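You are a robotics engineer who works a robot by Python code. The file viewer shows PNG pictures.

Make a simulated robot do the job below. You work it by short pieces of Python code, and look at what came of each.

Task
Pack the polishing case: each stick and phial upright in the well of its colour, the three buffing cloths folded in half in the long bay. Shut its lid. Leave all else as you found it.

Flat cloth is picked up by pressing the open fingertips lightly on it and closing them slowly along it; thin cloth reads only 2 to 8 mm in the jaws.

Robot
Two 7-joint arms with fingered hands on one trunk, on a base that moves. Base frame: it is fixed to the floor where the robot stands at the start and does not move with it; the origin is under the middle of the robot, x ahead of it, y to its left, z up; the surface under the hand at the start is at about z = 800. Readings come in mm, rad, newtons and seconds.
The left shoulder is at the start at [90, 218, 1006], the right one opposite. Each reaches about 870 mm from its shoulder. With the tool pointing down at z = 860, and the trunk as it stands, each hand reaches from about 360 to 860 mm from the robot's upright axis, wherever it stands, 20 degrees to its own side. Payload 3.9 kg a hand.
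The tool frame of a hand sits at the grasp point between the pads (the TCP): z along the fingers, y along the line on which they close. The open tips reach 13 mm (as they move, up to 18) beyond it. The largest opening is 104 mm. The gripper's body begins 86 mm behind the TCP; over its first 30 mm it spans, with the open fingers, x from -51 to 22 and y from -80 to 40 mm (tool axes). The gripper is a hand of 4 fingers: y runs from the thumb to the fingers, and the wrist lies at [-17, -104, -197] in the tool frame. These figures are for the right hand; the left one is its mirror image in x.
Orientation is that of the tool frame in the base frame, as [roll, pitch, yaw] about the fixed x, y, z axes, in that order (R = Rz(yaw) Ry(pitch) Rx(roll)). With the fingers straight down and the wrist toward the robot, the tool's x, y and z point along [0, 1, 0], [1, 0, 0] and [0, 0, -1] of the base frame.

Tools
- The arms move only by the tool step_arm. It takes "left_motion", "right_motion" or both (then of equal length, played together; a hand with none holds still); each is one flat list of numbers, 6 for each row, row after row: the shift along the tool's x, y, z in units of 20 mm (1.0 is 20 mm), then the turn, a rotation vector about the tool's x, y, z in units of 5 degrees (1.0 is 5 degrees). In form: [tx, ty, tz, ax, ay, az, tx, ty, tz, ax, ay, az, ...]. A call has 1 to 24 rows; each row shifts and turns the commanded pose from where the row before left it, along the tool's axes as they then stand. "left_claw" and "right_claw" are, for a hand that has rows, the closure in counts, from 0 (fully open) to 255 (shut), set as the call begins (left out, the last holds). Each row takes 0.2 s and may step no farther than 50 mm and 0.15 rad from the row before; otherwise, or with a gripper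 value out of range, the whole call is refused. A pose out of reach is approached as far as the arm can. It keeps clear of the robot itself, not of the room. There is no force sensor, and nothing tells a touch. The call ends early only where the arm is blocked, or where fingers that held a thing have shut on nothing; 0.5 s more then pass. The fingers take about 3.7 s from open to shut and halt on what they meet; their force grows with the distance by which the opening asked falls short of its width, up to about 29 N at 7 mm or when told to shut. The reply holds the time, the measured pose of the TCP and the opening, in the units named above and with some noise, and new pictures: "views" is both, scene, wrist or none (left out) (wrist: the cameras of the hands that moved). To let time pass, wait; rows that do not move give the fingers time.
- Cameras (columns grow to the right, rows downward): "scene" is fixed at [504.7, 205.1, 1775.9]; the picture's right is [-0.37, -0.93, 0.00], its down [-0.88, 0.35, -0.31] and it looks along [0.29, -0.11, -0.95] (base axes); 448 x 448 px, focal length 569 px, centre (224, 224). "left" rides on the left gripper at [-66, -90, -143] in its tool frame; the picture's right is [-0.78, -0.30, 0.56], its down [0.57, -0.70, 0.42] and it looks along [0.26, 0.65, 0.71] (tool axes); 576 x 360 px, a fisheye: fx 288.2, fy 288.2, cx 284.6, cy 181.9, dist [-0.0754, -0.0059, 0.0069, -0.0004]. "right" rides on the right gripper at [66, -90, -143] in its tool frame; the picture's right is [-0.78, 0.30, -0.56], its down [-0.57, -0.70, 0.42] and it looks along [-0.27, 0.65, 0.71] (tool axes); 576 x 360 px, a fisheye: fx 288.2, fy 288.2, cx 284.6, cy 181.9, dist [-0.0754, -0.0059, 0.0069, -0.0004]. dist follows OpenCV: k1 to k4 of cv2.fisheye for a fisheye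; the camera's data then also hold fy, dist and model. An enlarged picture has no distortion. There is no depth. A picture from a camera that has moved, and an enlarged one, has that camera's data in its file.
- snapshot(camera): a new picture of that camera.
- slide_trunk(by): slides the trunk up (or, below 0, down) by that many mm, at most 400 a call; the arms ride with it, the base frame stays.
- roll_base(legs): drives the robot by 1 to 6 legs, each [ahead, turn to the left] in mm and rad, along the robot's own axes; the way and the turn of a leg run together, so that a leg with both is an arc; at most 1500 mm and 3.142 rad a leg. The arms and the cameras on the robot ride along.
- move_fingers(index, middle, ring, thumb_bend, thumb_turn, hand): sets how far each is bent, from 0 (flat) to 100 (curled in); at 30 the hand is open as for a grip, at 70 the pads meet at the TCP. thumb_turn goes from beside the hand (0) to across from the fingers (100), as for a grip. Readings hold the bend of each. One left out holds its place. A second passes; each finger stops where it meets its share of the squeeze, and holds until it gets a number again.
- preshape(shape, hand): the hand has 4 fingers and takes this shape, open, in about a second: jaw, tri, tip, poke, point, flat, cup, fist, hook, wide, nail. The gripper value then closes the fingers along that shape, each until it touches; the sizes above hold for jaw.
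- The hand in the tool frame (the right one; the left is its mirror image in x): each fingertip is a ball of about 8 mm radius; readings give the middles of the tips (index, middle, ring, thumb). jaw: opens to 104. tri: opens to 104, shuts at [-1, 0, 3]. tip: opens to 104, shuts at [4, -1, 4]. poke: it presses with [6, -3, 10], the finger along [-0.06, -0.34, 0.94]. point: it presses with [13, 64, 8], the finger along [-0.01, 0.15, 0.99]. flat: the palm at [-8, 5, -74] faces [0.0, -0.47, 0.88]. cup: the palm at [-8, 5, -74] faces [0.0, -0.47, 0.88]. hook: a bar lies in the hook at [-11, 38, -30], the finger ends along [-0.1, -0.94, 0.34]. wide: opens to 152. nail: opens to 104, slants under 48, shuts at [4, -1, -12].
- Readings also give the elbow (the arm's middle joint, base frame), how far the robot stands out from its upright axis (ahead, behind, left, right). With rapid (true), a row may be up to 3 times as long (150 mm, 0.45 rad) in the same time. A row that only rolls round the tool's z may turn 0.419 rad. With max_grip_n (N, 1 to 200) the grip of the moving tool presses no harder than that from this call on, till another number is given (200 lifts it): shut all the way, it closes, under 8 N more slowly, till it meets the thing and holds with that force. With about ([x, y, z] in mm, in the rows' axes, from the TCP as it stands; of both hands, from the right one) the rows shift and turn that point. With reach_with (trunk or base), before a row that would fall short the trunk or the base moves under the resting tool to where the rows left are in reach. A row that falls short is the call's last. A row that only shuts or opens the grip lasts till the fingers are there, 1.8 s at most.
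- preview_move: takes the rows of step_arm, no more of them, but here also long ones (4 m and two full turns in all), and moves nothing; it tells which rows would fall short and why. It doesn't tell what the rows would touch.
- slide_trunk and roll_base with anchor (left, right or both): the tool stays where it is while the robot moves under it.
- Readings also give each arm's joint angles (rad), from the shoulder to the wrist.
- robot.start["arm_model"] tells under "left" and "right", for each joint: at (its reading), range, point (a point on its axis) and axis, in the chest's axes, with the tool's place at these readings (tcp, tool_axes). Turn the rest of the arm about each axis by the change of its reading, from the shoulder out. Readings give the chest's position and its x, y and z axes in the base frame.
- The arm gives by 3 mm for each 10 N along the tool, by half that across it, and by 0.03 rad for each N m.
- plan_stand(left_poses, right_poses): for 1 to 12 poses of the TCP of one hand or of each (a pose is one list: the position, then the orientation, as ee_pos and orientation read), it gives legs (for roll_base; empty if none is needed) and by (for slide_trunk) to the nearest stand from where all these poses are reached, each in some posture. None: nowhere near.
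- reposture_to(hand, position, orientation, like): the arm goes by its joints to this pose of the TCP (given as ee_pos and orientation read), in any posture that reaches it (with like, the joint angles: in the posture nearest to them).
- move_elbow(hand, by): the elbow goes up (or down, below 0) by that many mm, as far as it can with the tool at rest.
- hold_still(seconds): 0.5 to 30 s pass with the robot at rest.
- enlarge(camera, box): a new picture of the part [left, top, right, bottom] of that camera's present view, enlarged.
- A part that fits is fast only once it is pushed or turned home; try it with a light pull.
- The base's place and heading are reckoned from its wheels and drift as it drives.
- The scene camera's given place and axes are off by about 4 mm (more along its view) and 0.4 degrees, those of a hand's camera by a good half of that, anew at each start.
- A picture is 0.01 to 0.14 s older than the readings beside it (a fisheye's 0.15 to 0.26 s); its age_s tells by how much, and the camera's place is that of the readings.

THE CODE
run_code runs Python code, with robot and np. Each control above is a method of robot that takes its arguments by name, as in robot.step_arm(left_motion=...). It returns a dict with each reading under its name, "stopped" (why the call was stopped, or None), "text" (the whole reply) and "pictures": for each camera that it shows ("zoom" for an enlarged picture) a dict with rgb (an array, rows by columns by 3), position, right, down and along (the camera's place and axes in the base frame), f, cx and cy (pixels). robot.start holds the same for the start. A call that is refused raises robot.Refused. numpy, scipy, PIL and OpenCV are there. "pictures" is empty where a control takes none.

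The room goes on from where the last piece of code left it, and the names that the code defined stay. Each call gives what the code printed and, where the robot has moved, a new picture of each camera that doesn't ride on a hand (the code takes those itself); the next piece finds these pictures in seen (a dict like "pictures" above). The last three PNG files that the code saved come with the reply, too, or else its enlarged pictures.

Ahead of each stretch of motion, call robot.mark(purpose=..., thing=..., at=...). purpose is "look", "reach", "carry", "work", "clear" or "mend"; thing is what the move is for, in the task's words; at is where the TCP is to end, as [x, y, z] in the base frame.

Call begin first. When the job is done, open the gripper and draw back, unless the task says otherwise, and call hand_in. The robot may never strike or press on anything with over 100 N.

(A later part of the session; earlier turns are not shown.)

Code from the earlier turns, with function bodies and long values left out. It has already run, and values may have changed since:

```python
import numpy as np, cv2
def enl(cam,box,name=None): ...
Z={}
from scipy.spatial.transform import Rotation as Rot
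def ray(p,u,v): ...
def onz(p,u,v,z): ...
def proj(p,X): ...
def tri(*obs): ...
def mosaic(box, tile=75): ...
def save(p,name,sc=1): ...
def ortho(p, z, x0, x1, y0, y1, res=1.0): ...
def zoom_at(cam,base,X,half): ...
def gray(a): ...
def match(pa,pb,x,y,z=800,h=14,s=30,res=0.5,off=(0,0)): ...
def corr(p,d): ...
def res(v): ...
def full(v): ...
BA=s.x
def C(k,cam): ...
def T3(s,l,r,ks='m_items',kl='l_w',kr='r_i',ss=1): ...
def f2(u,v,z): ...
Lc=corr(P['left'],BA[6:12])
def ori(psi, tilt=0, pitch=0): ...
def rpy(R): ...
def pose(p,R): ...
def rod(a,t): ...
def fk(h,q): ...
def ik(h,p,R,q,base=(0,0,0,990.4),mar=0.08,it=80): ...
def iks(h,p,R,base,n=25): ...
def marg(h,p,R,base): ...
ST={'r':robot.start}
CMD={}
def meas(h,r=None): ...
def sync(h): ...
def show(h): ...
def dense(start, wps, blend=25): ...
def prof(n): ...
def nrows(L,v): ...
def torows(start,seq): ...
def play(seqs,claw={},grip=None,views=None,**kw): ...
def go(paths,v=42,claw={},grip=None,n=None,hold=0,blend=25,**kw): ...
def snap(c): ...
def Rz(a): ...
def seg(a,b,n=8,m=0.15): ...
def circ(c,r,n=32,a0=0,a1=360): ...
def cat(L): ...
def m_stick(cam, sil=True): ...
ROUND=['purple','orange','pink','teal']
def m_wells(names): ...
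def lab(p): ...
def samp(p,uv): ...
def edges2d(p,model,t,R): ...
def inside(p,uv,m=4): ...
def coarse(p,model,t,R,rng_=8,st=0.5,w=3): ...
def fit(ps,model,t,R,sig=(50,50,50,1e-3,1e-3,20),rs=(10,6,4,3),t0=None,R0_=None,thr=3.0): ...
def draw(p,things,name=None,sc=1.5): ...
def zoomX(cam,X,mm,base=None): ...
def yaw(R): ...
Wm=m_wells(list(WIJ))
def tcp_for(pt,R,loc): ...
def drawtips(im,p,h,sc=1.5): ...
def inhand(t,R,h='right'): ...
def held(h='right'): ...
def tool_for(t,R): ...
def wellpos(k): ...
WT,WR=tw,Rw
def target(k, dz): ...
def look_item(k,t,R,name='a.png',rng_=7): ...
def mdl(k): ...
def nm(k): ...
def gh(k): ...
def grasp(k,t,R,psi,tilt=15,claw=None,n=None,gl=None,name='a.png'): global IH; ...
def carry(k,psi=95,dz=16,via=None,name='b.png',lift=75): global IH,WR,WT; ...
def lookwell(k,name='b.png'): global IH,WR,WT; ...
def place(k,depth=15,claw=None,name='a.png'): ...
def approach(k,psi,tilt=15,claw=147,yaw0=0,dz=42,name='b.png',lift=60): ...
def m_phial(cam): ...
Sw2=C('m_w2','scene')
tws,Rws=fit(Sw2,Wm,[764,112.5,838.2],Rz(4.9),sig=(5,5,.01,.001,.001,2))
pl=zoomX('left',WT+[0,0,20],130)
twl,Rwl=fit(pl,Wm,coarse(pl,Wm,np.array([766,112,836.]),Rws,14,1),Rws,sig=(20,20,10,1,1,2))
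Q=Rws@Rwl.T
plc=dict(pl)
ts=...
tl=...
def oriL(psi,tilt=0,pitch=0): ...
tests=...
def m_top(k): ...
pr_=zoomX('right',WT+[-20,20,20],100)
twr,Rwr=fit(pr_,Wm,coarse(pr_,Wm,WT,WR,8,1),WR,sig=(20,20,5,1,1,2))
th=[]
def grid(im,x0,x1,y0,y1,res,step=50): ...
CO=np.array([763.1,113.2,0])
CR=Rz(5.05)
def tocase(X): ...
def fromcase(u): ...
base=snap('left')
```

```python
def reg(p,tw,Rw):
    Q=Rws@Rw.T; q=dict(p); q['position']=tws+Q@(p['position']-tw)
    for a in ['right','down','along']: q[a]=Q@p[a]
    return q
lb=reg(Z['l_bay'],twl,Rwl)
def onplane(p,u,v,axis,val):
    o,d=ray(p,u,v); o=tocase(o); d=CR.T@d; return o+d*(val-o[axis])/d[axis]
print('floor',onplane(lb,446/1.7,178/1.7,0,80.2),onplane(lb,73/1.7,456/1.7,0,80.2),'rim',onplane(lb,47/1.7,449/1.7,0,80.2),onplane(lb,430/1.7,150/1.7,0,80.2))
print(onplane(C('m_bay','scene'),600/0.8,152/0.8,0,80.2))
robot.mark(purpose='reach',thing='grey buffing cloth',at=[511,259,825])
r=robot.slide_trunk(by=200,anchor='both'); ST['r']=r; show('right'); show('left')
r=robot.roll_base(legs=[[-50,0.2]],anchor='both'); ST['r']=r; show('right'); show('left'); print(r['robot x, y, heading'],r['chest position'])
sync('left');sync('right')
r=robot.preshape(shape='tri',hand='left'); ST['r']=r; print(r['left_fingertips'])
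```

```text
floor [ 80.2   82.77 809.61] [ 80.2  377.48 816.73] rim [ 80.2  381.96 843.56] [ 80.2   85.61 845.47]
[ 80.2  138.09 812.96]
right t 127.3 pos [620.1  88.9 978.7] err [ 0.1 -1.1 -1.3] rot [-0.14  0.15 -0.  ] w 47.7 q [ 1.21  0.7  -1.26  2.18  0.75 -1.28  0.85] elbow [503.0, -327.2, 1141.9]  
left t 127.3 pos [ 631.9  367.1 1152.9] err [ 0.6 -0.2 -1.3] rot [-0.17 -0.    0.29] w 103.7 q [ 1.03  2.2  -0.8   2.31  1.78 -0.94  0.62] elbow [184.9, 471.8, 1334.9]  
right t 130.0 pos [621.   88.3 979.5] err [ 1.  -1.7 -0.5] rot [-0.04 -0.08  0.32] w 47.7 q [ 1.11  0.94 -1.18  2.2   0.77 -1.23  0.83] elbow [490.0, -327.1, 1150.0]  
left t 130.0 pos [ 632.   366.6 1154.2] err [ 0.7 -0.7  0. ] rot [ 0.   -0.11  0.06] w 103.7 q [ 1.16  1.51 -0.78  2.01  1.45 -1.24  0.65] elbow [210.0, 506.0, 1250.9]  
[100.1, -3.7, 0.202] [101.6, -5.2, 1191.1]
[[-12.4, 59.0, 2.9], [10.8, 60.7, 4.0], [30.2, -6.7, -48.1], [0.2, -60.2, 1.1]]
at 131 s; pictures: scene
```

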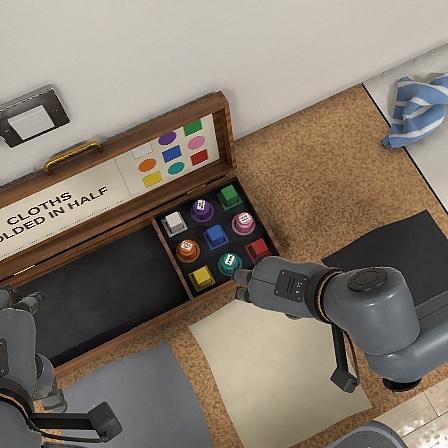

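```python
TL=-4
def plan(paths,v=42,n=None,hold=0,blend=25):
    fs={h:dense(CMD[h],w,blend) for h,w in paths.items()}
    n=n or max(nrows(L,v) for f,L in fs.values())
    return {h:[f(u*L) for u in prof(n)]+[f(L)]*hold for h,(f,L) in fs.items()}
def preview(seqs):
    a={h+'_motion':[float(x) for r_ in torows(CMD[h],s[:24]) for x in r_] for h,s in seqs.items()}
    return robot.preview_move(**a)['text']
RL=oriL(3.4,TL,0);RR=ori(3.4,TL,0)
pL=np.array([503,434,850.]);pR=np.array([514,261,848.])
sq=plan({'left':[(pL+[10,0,70],RL),(pL,RL)],'right':[(pR+[10,-20,50],RR),(pR,RR)]},hold=2,blend=50)
tx=preview(sq); print(len(sq['left']),tx)
if 'fall short' not in tx or 'no row' in tx.lower():
    r=play(sq,claw={'left':137,'right':137}); print(r['left_fingertips'],r['right_fingertips'])
    PL=snap('left');PR=snap('right'); save(PL,'a.png',1.7); save(PR,'b.png',1.7)
```

```text
13 every row is in reach
left fingertips at the last pose, as now bent (base frame): [[562.0, 425.0, 848.0], [562.0, 448.0, 846.0], [494.0, 467.0, 896.0], [443.0, 430.0, 849.0]]
right fingertips at the last pose, as now bent (base frame): [[545.0, 273.0, 845.0], [548.0, 252.0, 843.0], [509.0, 227.0, 900.0], [481.0, 258.0, 845.0]]
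left t 133.8 pos [502.5 433.4 849.6] err [-0.5 -0.6 -0.4] rot [ 0.15  0.21 -0.14] w 47.8 q [ 0.38  1.77 -1.06  2.18  0.59 -0.37  1.16] elbow [108.2, 515.0, 1234.9]  
right t 133.8 pos [514.5 260.9 847.5] err [ 0.5 -0.1 -0.5] rot [ 0.13 -0.02 -0.01] w 47.8 q [ 1.02  0.12 -1.44  1.65  0.35 -1.65  1.88] elbow [459.8, -122.1, 1040.1]  
[[-10.0, 31.6, 4.1], [10.9, 32.2, 3.8], [29.8, -7.3, -54.0], [-0.1, -32.6, 2.9]] [[9.8, 32.6, 3.7], [-10.5, 32.1, 4.3], [-30.4, -6.5, -54.6], [-1.4, -33.6, 2.6]]
at 134 s; pictures: scene, a.png, b.png
```

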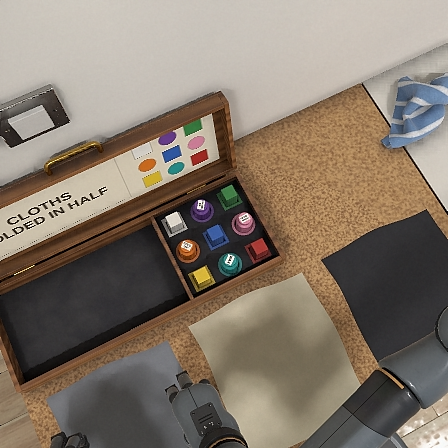

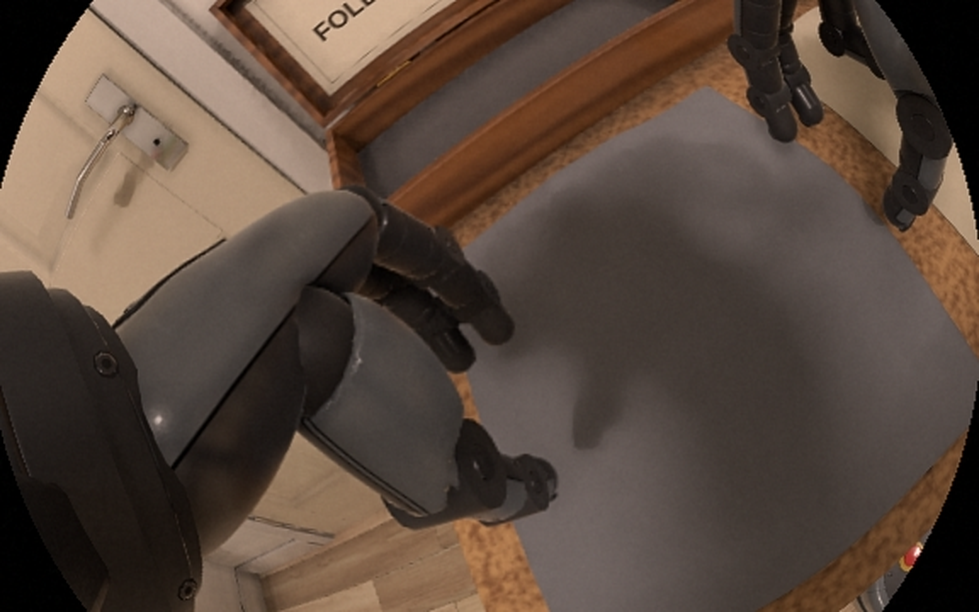

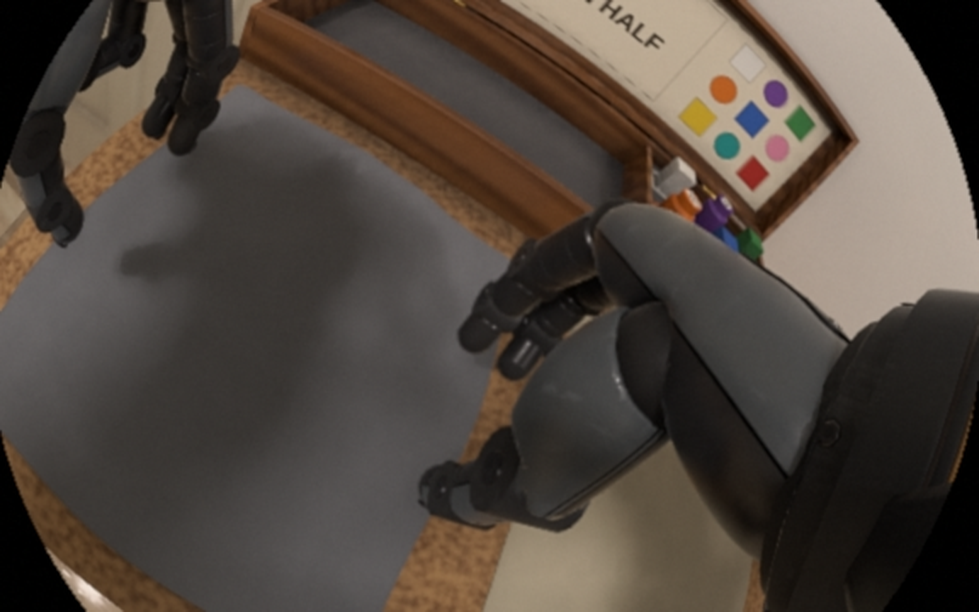

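```python
ZT=809.5
def trace(views,corners,n=22,srch=9):
    out=[]
    for i in range(4):
        a=np.array([*corners[i],ZT]);b=np.array([*corners[(i+1)%4],ZT]);d=(b-a)/np.linalg.norm(b-a);nn=np.array([-d[1],d[0],0])
        ts_=np.linspace(0.03,0.97,n);o=[]
        s_=np.arange(-srch-3,srch+3.01,0.25)
        for t in ts_:
            X=a+t*(b-a)+s_[:,None]*nn; p=views[i]
            pr=np.mean([samp(p,proj(p,X+e*d)) for e in (-3,-1.5,0,1.5,3)],0); g=np.linalg.norm(pr[12:]-pr[:-12],axis=1); o.append(s_[6:-6][g.argmax()])
        o=np.array(o);w=np.ones(n)
        for _ in range(4):
            c=np.polyfit(ts_,o,6,w=w); w=1/(1+(np.polyval(c,ts_)-o)**2)
        Pn=a+ts_[:,None]*(b-a)+np.polyval(c,ts_)[:,None]*nn
        T=np.gradient(Pn,axis=0); out.append((Pn,T/np.linalg.norm(T,axis=1,keepdims=True)))
    return out
Fc=C('full','scene'); La=C('l_all','left'); Ra=C('r_all','right')
Fn=corr(mosaic([300,190,448,410],tile=74),BA[:6]) if False else None
# sides in the order: far, right, near, left
OUT={'grey':trace([Lc,Lc,La,Lc],[(621.5,466.4),(634.8,251.7),(389.5,237.4),(378,453)],srch=11),
     'beige':trace([Fc,Fc,Lc,Lc],[(644.2,211.6),(657.2,-5),(411.1,-19.8),(396.7,195.4)],srch=11)}
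def cmodel(k):
    Pn,T=cat(OUT[k]); c=Pn.mean(0); M_=(Pn-c,T); return (lambda cam:M_),c
def pinchpts(k,ins=23):
    far,right,near,left=[o[0] for o in OUT[k]]; res={}
    for h,side,i in (('left',left,2),('right',right,-3)):
        xm=(far[i]+near[-1-i])/2; e=side[np.argsort(side[:,0])]; y=np.interp(xm[0],e[:,0],e[:,1])
        res[h]=np.array([xm[0],y+(-ins if h=='left' else ins),ZT]); res[h+'_len']=np.linalg.norm(far[i]-near[-1-i])
    return res
print(pinchpts('grey'),pinchpts('beige'))
def see_cloth(k,h,name,off=np.zeros(3)):
    m,c=cmodel(k); p=snap(h); big=dict(p)
    t1=coarse(p,m,c+off,np.eye(3),12,1,w=1.5)
    t,R=fit(p,m,t1,np.eye(3),sig=(20,20,10,.7,.7,2),rs=(8,5,3,2))
    print(h,'shift',t-c,np.degrees(Rot.from_matrix(R).as_rotvec()),fit.info)
    if name: draw(p,[(m,t,R)],name,1.7)
    return t+R@(pinchpts(k)[h]-c)
gL=see_cloth('grey','left','a.png'); gR=see_cloth('grey','right','b.png'); print(gL,gR)
```

```text
{'left': array([502.27, 435.83, 809.5 ]), 'left_len': np.float64(244.99150322534396), 'right': array([511.97, 260.36, 809.5 ]), 'right_len': np.float64(244.77193700633086)} {'left': array([523.32, 178.77, 809.5 ]), 'left_len': np.float64(243.9025270348708), 'right': array([532.9 ,   4.97, 809.5 ]), 'right_len': np.float64(244.29755685068417)}
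left shift [ 4.17 -0.99  0.52] [-0.21 -0.28  0.22] (55, 57, 0.24)
right shift [ 3.5   6.48 -4.69] [-0.04 -0.13 -0.25] (51, 52, 0.21)
[506.11 434.82 809.69] [515.08 266.82 804.89]
at 134 s; pictures: a.png, b.png
```

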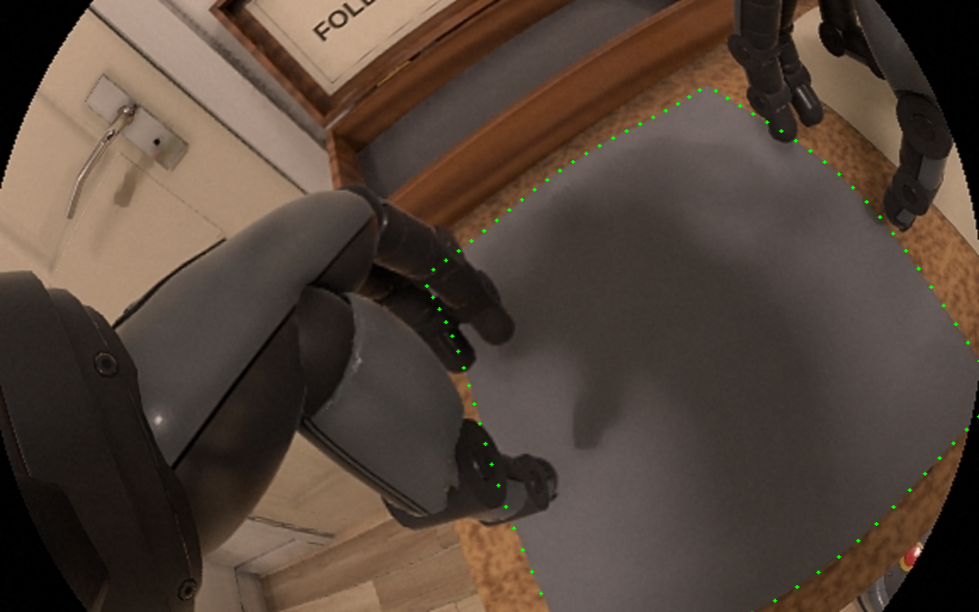

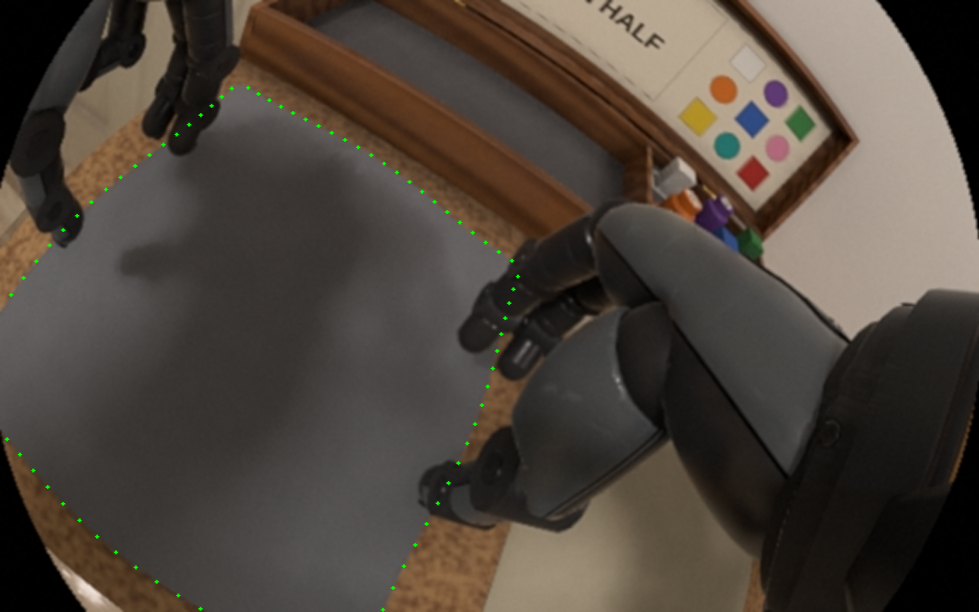

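```python
robot.mark(purpose='reach',thing='grey buffing cloth',at=[517,267,817])
RL=oriL(3.2,TL,1);RR=ori(3.2,TL,1)
tL=gL+[0.5,0,12];tR=gR+[2.5,0,12]
def tips(h,r=None):
    r=r or ST['r'];p,R=meas(h,r); return np.array([p+R@np.array(f) for f in r[h+'_fingertips']])[[0,1,3]]
r=go({'left':[(tL+[0,0,10],RL),(tL+[0,0,1],RL)],'right':[(tR+[0,0,10],RR),(tR+[0,0,1],RR)]},v=8,hold=2,blend=4)
for h in ['left','right']:
    print(r[h+'_fingertips'],tips(h)[:,2])
    pz=zoomX(h,meas(h)[0]+[0,0,-5],55); save(drawtips(draw(pz,[]),pz,h),'a.png' if h=='left' else 'b.png')
```

```text
left t 135.4 pos [506.8 434.6 823. ] err [ 0.19 -0.22  0.31] rot [0.1  0.11 0.01] w 47.8 q [ 0.31  1.69 -1.04  2.1   0.45 -0.36  1.22] elbow [111.0, 518.2, 1208.2]  
right t 135.4 pos [518.  266.7 817.6] err [ 0.42 -0.12 -0.29] rot [ 0.07  0.05 -0.21] w 47.8 q [ 0.99  0.09 -1.49  1.56  0.3  -1.59  1.91] elbow [451.0, -115.9, 1032.0]  
[[-10.0, 31.6, 4.1], [10.9, 32.2, 3.8], [29.8, -7.3, -54.0], [-0.1, -32.6, 2.9]] [820.08 818.97 819.61]
[[9.8, 32.6, 3.7], [-10.5, 32.1, 4.3], [-30.4, -6.5, -54.6], [-1.4, -33.6, 2.6]] [815.14 813.1  814.35]
at 135 s; pictures: scene, a.png, b.png
```

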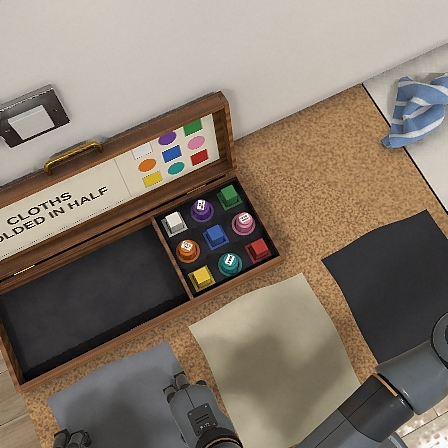

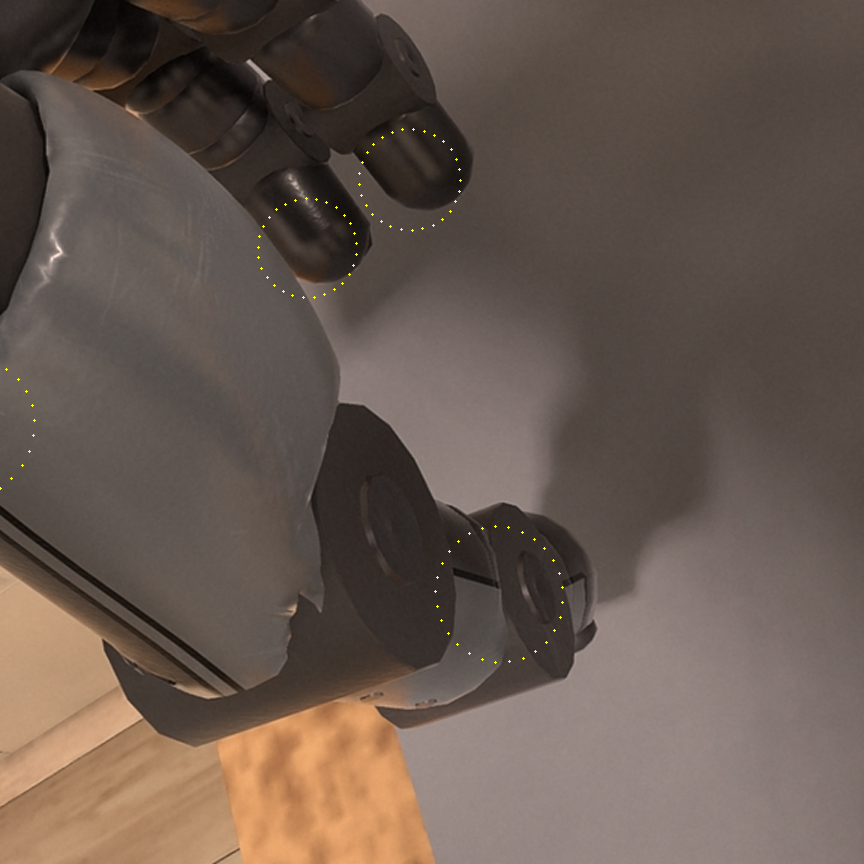

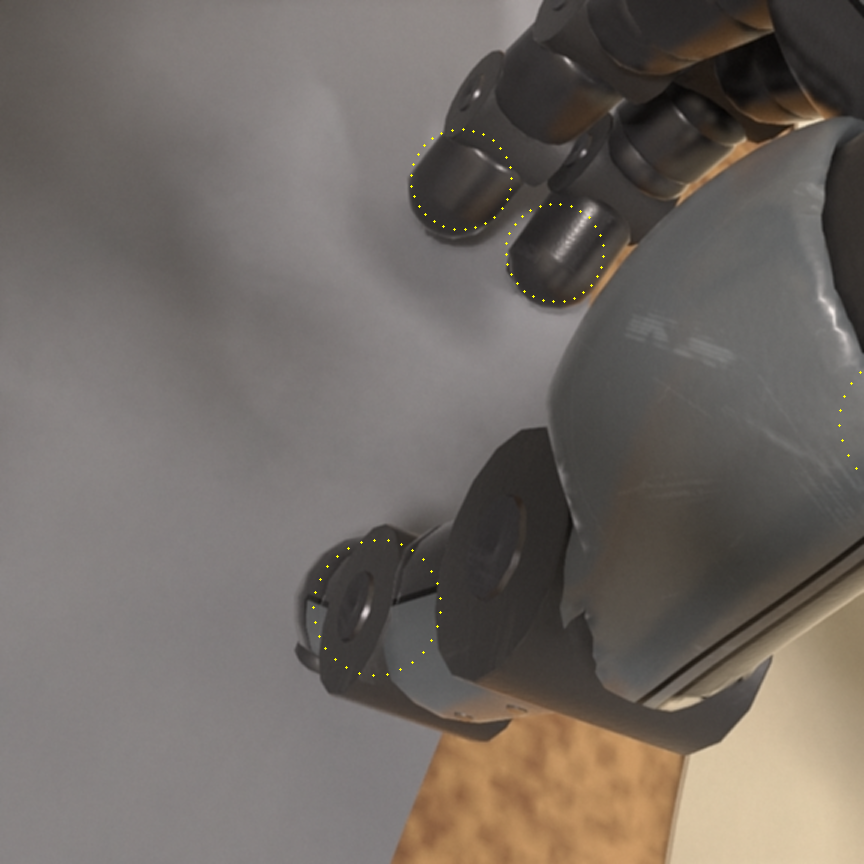

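```python
RL=oriL(3.2,TL+1,0);RR=ori(3.2,TL+1,0)
tL=tL+[-2,0,0]
r=go({'left':[(tL+[0,0,-2],RL)],'right':[(tR+[0,0,-2],RR)]},n=2,hold=1)
for h in ['left','right']:
    print(r[h+'_fingertips'],tips(h)[:,2])
    pz=zoomX(h,meas(h)[0]+[0,0,-5],55); save(drawtips(draw(pz,[]),pz,h),'a.png' if h=='left' else 'b.png')
pz=zoomX('left',meas('right')[0]+[0,0,-5],60); save(pz,'c.png',1.3)
```

```text
left t 136.3 pos [504.4 434.  820. ] err [-0.21 -0.82  0.31] rot [0.13 0.1  0.13] w 47.8 q [ 0.33  1.68 -1.06  2.11  0.47 -0.39  1.2 ] elbow [113.0, 517.9, 1207.1]  
right t 136.3 pos [518.2 267.3 816.2] err [0.62 0.48 1.31] rot [ 0.1  -0.2  -0.33] w 48.1 q [ 1.    0.08 -1.48  1.54  0.33 -1.59  1.89] elbow [450.0, -112.0, 1033.1]  
[[-10.0, 31.6, 4.1], [10.9, 32.2, 3.8], [29.8, -7.3, -54.0], [-0.1, -32.6, 2.9]] [816.35 815.61 817.16]
[[9.8, 32.6, 3.7], [-10.5, 32.1, 4.3], [-30.4, -6.5, -54.6], [-1.4, -33.6, 2.6]] [813.15 811.45 813.41]
at 136 s; pictures: scene, a.png, b.png, c.png
```

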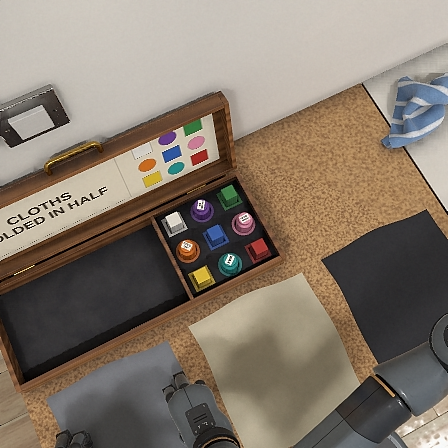

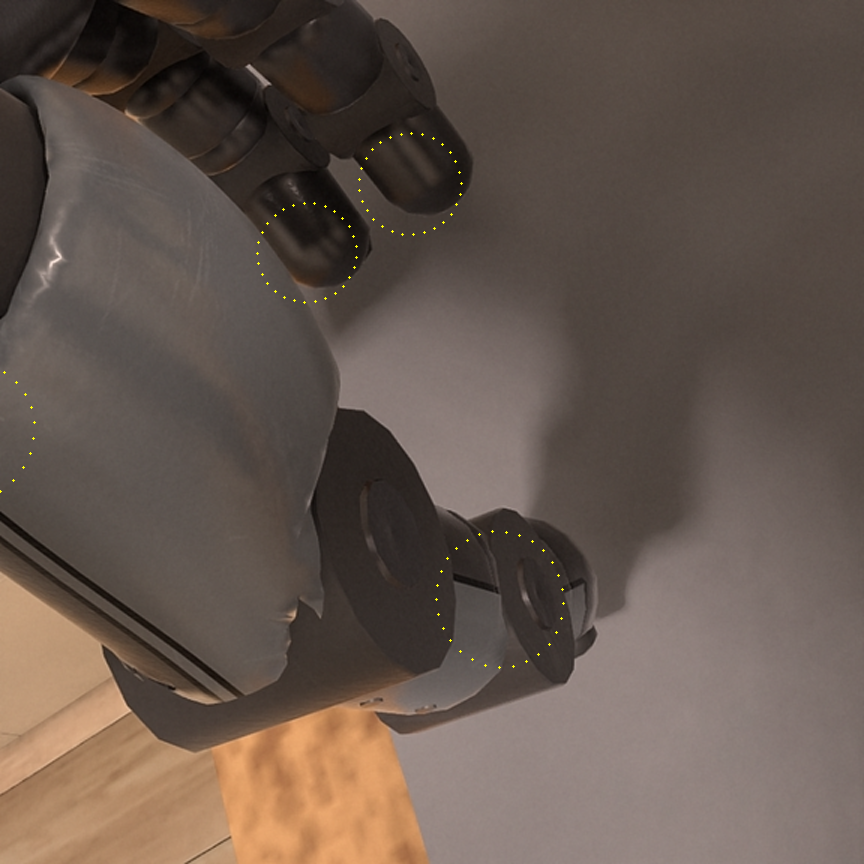

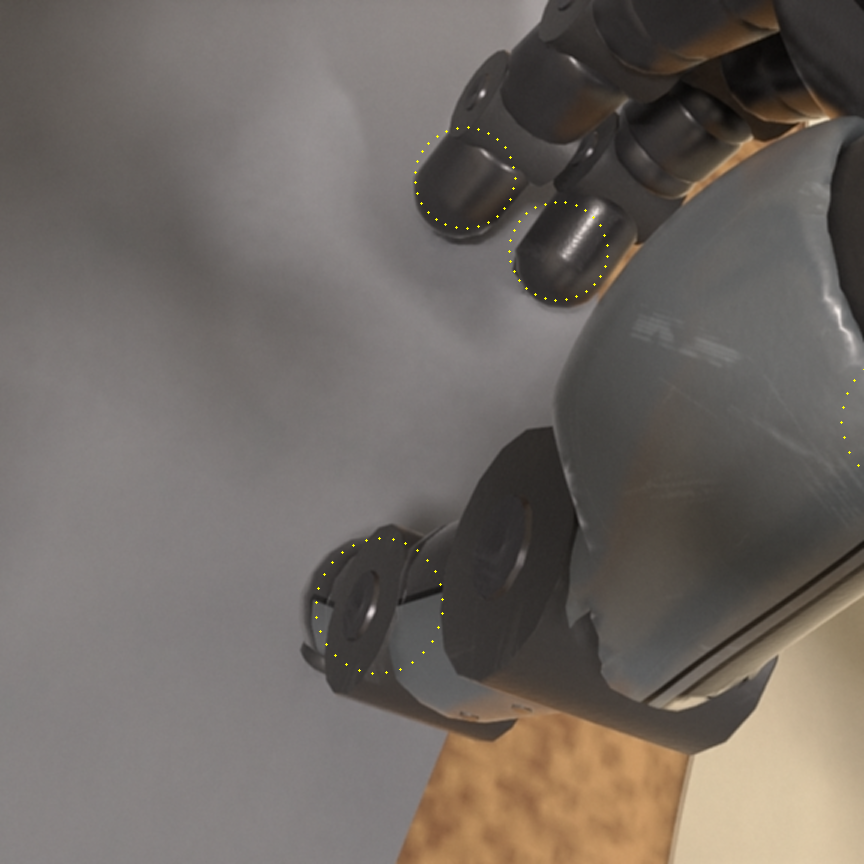

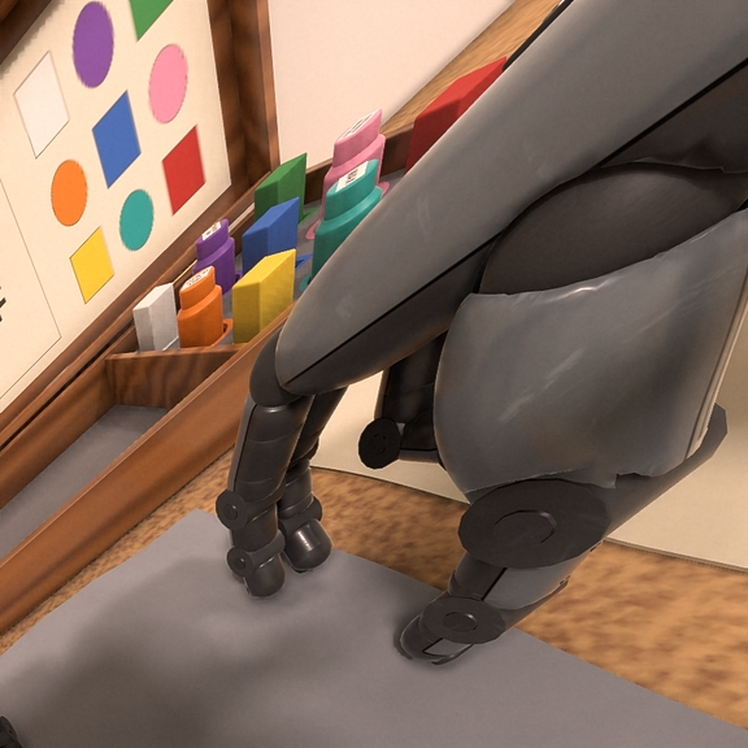

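```python
r=go({'left':[(tL+[0,0,-4.8],RL)]},n=1,hold=1)
print(r['left_fingertips'],tips('left')[:,2])
pz=zoomX('right',meas('left')[0]+[0,0,-5],50); save(pz,'c.png',1.3)
pz=zoomX('left',meas('left')[0]+[0,0,-5],55); save(pz,'a.png',1.3)
```

```text
left t 136.9 pos [504.5 434.  817.4] err [-0.11 -0.82  0.51] rot [0.13 0.1  0.13] w 47.8 q [ 0.33  1.67 -1.06  2.1   0.47 -0.39  1.2 ] elbow [113.0, 518.0, 1205.0]  
[[-10.0, 31.6, 4.1], [10.9, 32.2, 3.8], [29.8, -7.3, -54.0], [-0.1, -32.6, 2.9]] [813.75 813.01 814.56]
at 137 s; pictures: scene, c.png, a.png
```

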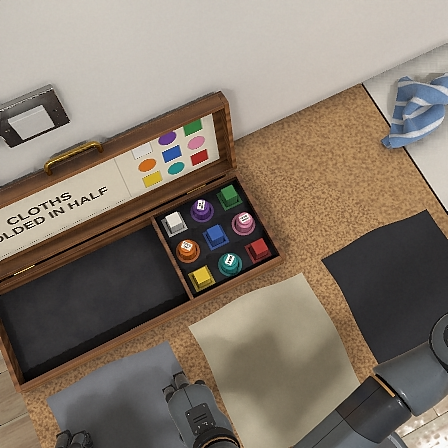

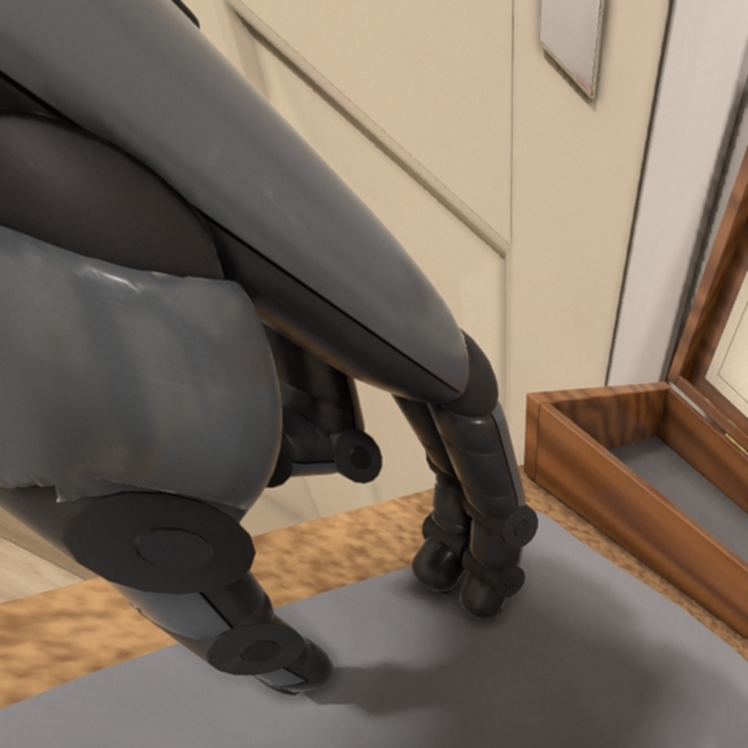

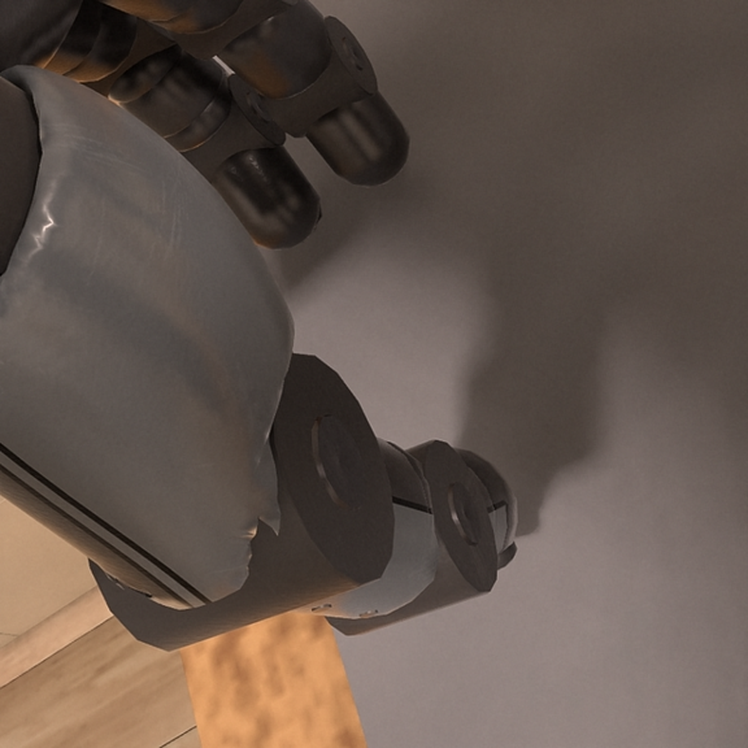

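```python
r=go({'left':[(tL+[0,0,-7.0],RL)]},n=1,hold=1)
print(r['left_fingertips'],tips('left')[:,2])
pz=zoomX('right',meas('left')[0]+[0,0,-5],50); save(pz,'c.png',1.3)
```

```text
left t 137.3 pos [504.  434.  815.6] err [-0.61 -0.82  0.91] rot [0.13 0.1  0.13] w 47.8 q [ 0.32  1.67 -1.06  2.1   0.46 -0.39  1.2 ] elbow [113.2, 518.0, 1203.1]  
[[-10.0, 31.6, 4.1], [10.9, 32.2, 3.8], [29.8, -7.3, -54.0], [-0.1, -32.6, 2.9]] [811.95 811.21 812.76]
at 137 s; pictures: scene, c.png
```

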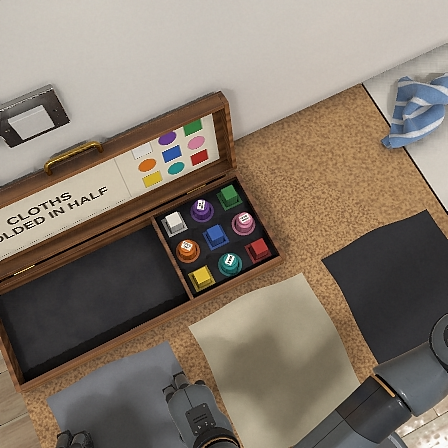

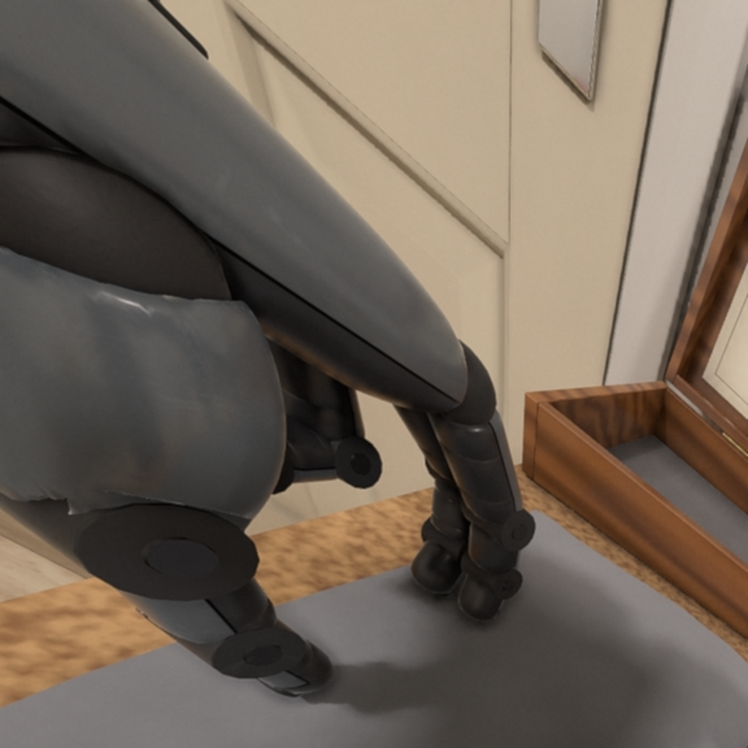

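```python
robot.mark(purpose='work',thing='grey buffing cloth',at=[518,267,816])
a=(tL+[0,0,-8.0],RL)
r=play({'left':[a]*10,'right':[CMD['right']]*10},claw={'left':255,'right':255},grip=20)
for h in ['left','right']: print(r[h+'_fingertips'])
save(zoomX('right',meas('left')[0]+[0,0,-5],70),'a.png',1.3)
save(zoomX('left',meas('right')[0]+[0,0,-5],70),'b.png',1.3)
save(snap('right'),'c.png',1.7)
```

```text
left t 139.8 pos [503.5 433.5 815.7] err [-1.11 -1.32  2.01] rot [0.13 0.1  0.13] w 0.0 q [ 0.32  1.67 -1.06  2.1   0.46 -0.39  1.2 ] elbow [113.2, 518.0, 1203.1]  
right t 139.8 pos [517.8 266.9 816.9] err [0.22 0.08 2.01] rot [ 0.23 -0.31 -0.23] w 4.5 q [ 1.    0.08 -1.48  1.54  0.33 -1.59  1.89] elbow [449.9, -112.9, 1033.1]  
[[-6.6, 2.4, 4.7], [10.9, 22.6, 4.6], [29.8, -7.3, -54.0], [-0.1, -7.3, 3.6]]
[[6.9, 3.1, 3.7], [-10.5, 32.1, 4.3], [-30.4, -6.5, -54.6], [-0.2, -8.1, 4.3]]
at 140 s; pictures: scene, a.png, b.png, c.png
```

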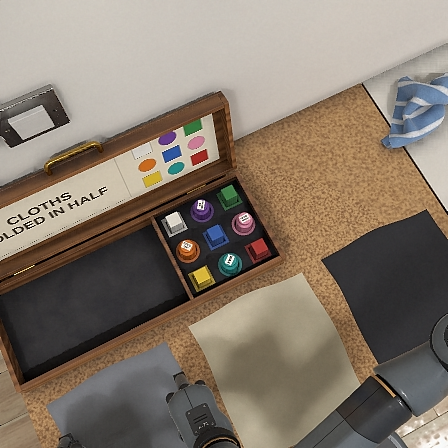

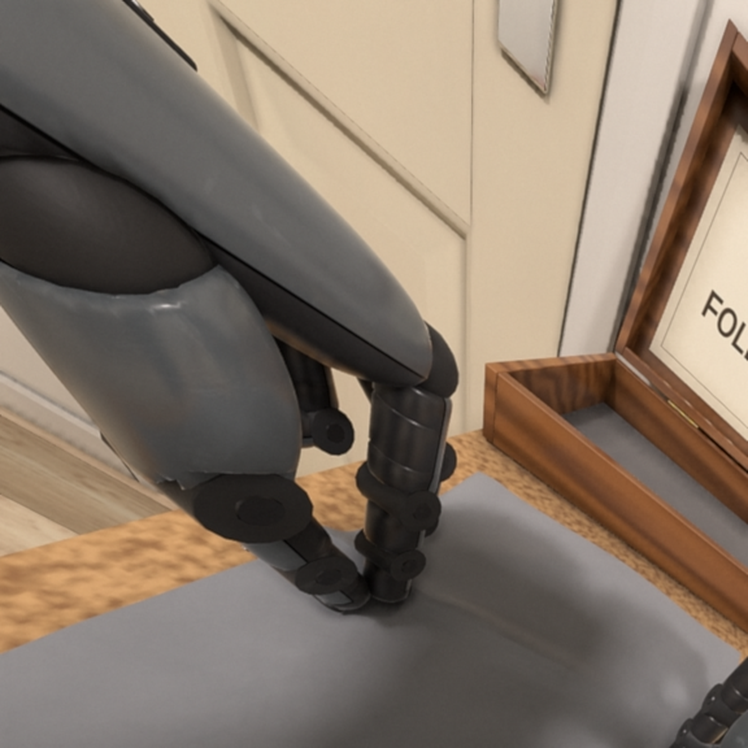

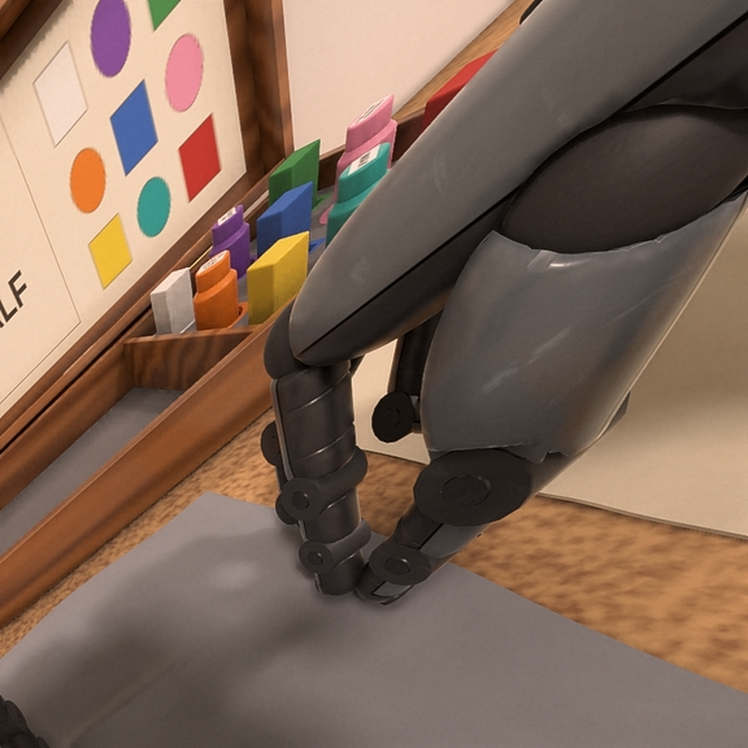

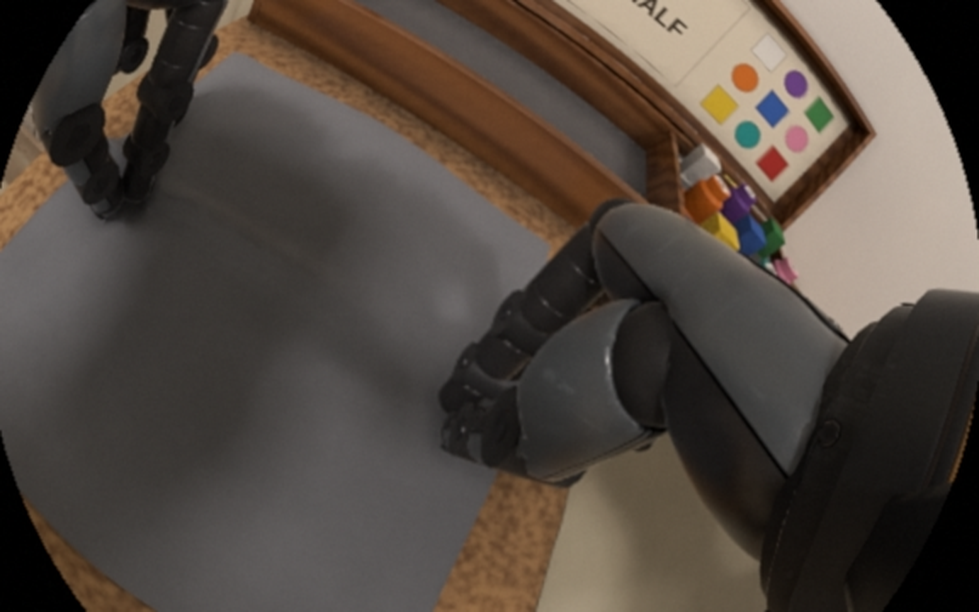

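```python
robot.mark(purpose='mend',thing='grey buffing cloth',at=[518,267,816])
RL=oriL(0.2,0,2);RR=ori(6.2,0,2)
cL=np.array([tL[0],tL[1],814.9]);cR=np.array([tR[0],tR[1],816.1])
sq=plan({'left':[(cL+[0,0,7],RL)],'right':[(cR+[0,0,7],RR)]},n=2,hold=7)
tx=preview(sq); print(tx[:200])
assert 'every row' in tx
r=play(sq,claw={'left':140,'right':140},grip=200)
r=go({'left':[(cL,RL)],'right':[(cR,RR)]},n=3,hold=1)
for h in ['left','right']: print(r[h+'_fingertips'],tips(h)[:,2])
save(zoomX('right',meas('left')[0]+[0,0,-5],50),'a.png',1.3)
save(zoomX('left',meas('right')[0]+[0,0,-5],50),'b.png',1.3)
```

```text
every row is in reach
left fingertips at the last pose, as now bent (base frame): [[508.0, 427.0, 818.0], [528.0, 446.0, 819.0], [495.0, 464.0, 876.0], [498.0, 434.0, 818.0]]
right fingertips at the l
left t 141.7 pos [504.4 434.4 822. ] err [-0.21 -0.42  0.1 ] rot [ 0.11 -0.04  0.1 ] w 45.5 q [ 0.28  1.69 -1.02  2.11  0.35 -0.37  1.23] elbow [109.1, 517.9, 1206.0]  
right t 141.7 pos [518.2 266.7 822.8] err [ 0.62 -0.12 -0.3 ] rot [ 0.01 -0.1  -0.23] w 46.4 q [ 1.04  0.07 -1.51  1.55  0.35 -1.61  1.85] elbow [456.1, -106.9, 1041.9]  
left t 142.9 pos [504.9 434.1 815.8] err [ 0.29 -0.72  0.9 ] rot [ 0.11  0.08 -0.02] w 45.8 q [ 0.32  1.67 -1.08  2.09  0.31 -0.37  1.26] elbow [111.8, 517.8, 1204.1]  
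right t 142.9 pos [517.6 266.4 816.9] err [ 0.02 -0.42  0.8 ] rot [ 0.11  0.03 -0.17] w 46.5 q [ 1.04  0.07 -1.52  1.53  0.34 -1.6   1.85] elbow [453.8, -107.0, 1040.9]  
[[-9.9, 30.5, 3.3], [10.1, 31.6, 3.5], [29.8, -7.3, -54.0], [0.4, -32.3, 3.0]] [813.51 813.38 811.72]
[[9.9, 30.8, 4.4], [-11.2, 31.5, 4.4], [-30.4, -6.5, -54.6], [0.1, -31.3, 3.0]] [813.59 813.57 812.82]
at 143 s; pictures: scene, a.png, b.png
```

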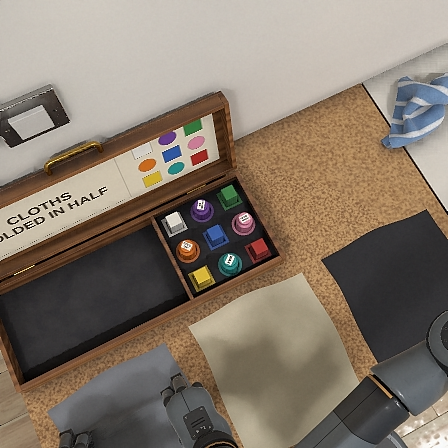

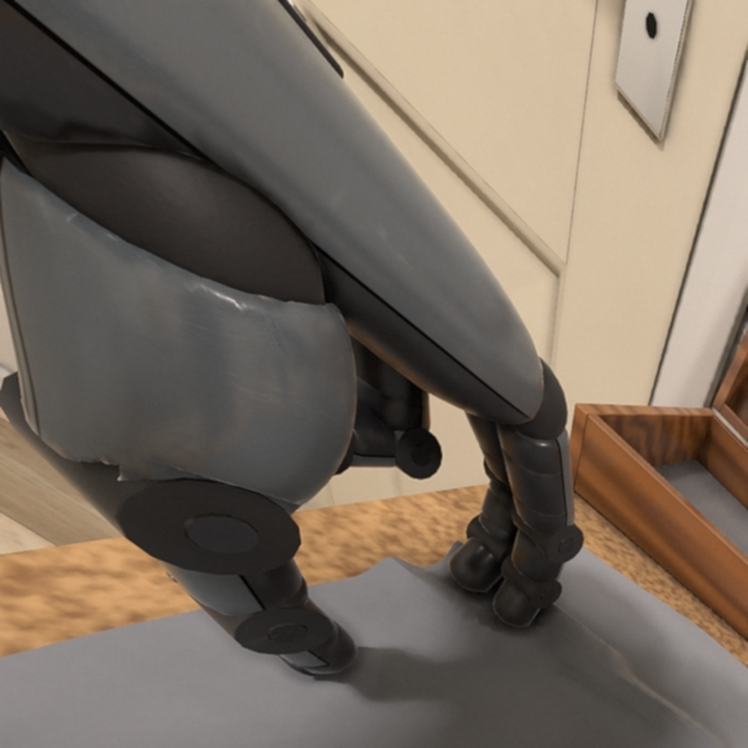

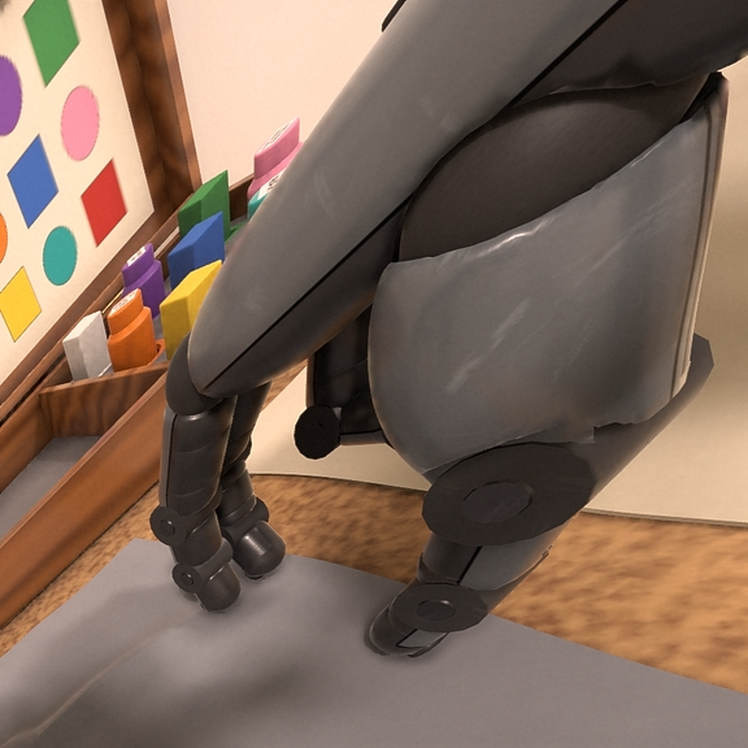

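```python
def orthoview(p,z,box,res=0.7,pts=None):
    im=grid(ortho(p,z,*box,res),*box,res)
    if pts is not None:
        for X in pts: cv2.circle(im,(int((box[3]-X[1])/res),int((box[1]-X[0])/res)),1,(255,0,0),-1)
    return im
box=(350,700,200,520); pts=cat(OUT['grey'])[0]
a=orthoview(snap('left'),810,box,pts=pts+[4.2,-1,0]); b=orthoview(snap('right'),804.8,box,pts=pts+[3.5,6.5,0]); 
Sg=corr(mosaic([0,300,225,448],tile=74),BA[:6]); c=orthoview(Sg,809.5,box,pts=pts)
save(np.hstack([a,b,c]),'a.png')
```

```text
at 143 s; pictures: a.png
```

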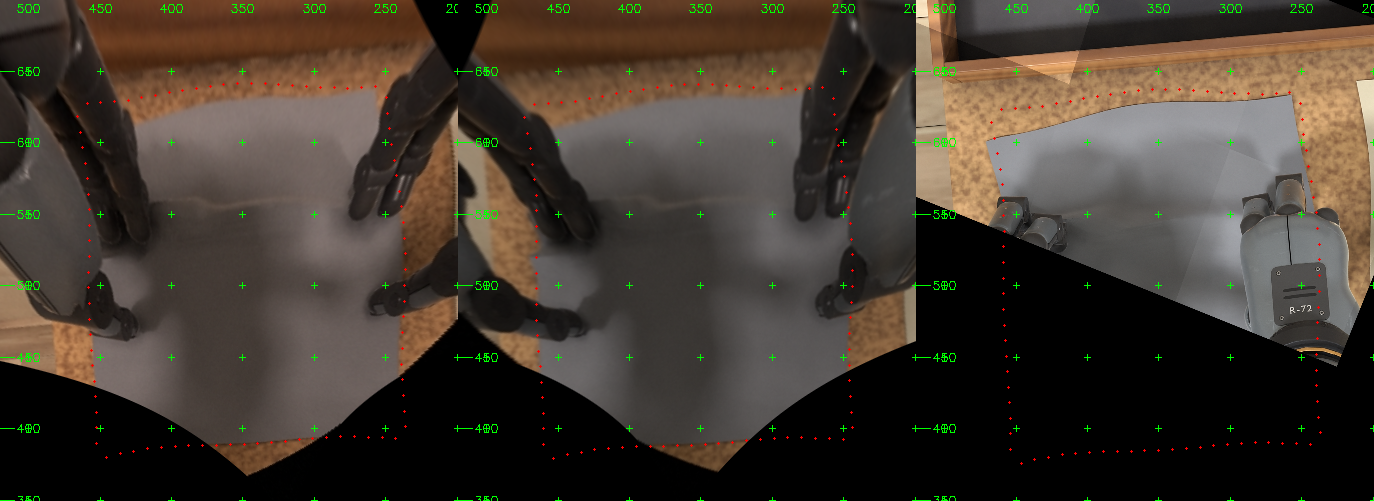

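```python
cL=cL+[-4,0,0]
play({'left':[(cL+[3,0,3.5],RL),(cL+[0,0,3],RL),(cL+[0,0,-0.5],RL)]})
robot.mark(purpose='work',thing='grey buffing cloth',at=[518,267,816])
r=play({'left':[(cL+[0,0,-0.6],RL)]*10,'right':[(cR+[0,0,-0.4],RR)]*10},claw={'left':255,'right':255},grip=200)
for h in ['left','right']: print(r[h+'_fingertips'])
save(zoomX('right',meas('left')[0]+[0,0,-5],70),'a.png',1.3)
save(zoomX('left',meas('right')[0]+[0,0,-5],70),'b.png',1.3)
save(snap('right'),'c.png',1.7)
```

```text
left t 143.8 pos [500.4 434.4 815.5] err [-0.21 -0.42  1.1 ] rot [ 0.11  0.08 -0.02] w 45.9 q [ 0.29  1.68 -1.07  2.1   0.29 -0.36  1.28] elbow [109.9, 517.7, 1206.0]  
left t 147.5 pos [500.9 434.2 816.9] err [ 0.29 -0.62  2.6 ] rot [ 0.06  0.02 -0.02] w 0.0 q [ 0.29  1.68 -1.07  2.1   0.29 -0.36  1.28] elbow [109.0, 518.1, 1207.0] STOP: stopped in row 3 (right hand): the held thing left the tool; the commanded pose is now the measured one
right t 147.5 pos [517.5 266.7 815.7] err [-0.08 -0.12  0.  ] rot [ 0.01 -0.1  -0.17] w 0.0 q [ 1.03  0.07 -1.52  1.53  0.34 -1.59  1.85] elbow [453.8, -107.0, 1040.9] STOP: stopped in row 3 (right hand): the held thing left the tool; the commanded pose is now the measured one
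time_s: 147.5
left_ee_pos: [500.9, 434.2, 816.9]
left_orientation: [3.107, -0.001, 1.574]
left_width: 0.0
left_shape: tri
left_bend: [71.0, 72.0, 100.0, 69.0, 100.0]
left_fingertips: [[-7.0, 1.0, 4.0], [11.6, 0.2, 2.6], [29.7, -5.0, -64.3], [0.4, -11.3, 2.9]]
left_joint angles: [0.295, 1.684, -1.066, 2.1, 0.288, -0.358, 1.283]
left_elbow: [109.0, 518.1, 1207.0]
right_ee_pos: [517.5, 266.7, 815.7]
right_orientation: [3.105, 0.0, 1.676]
right_width: 0.0
right_shape: tri
right_bend: [72.0, 74.0, 100.0, 65.0, 100.0]
right_fingertips: [[7.3, -1.7, 2.7], [-11.1, -6.8, -0.1], [-29.2, -5.4, -63.5], [-
Traceback (most recent call last):
  File "code54", line 5, in <module>
    r=play({'left':[(cL+[0,0,-0.6],RL)]*10,'right':[(cR+[0,0,-0.4],RR)]*10},claw={'left':255,'right':255},grip=200)
  File "code17", line 52, in play
    raise RuntimeError('stopped')
RuntimeError: stopped
at 148 s; pictures: scene
```

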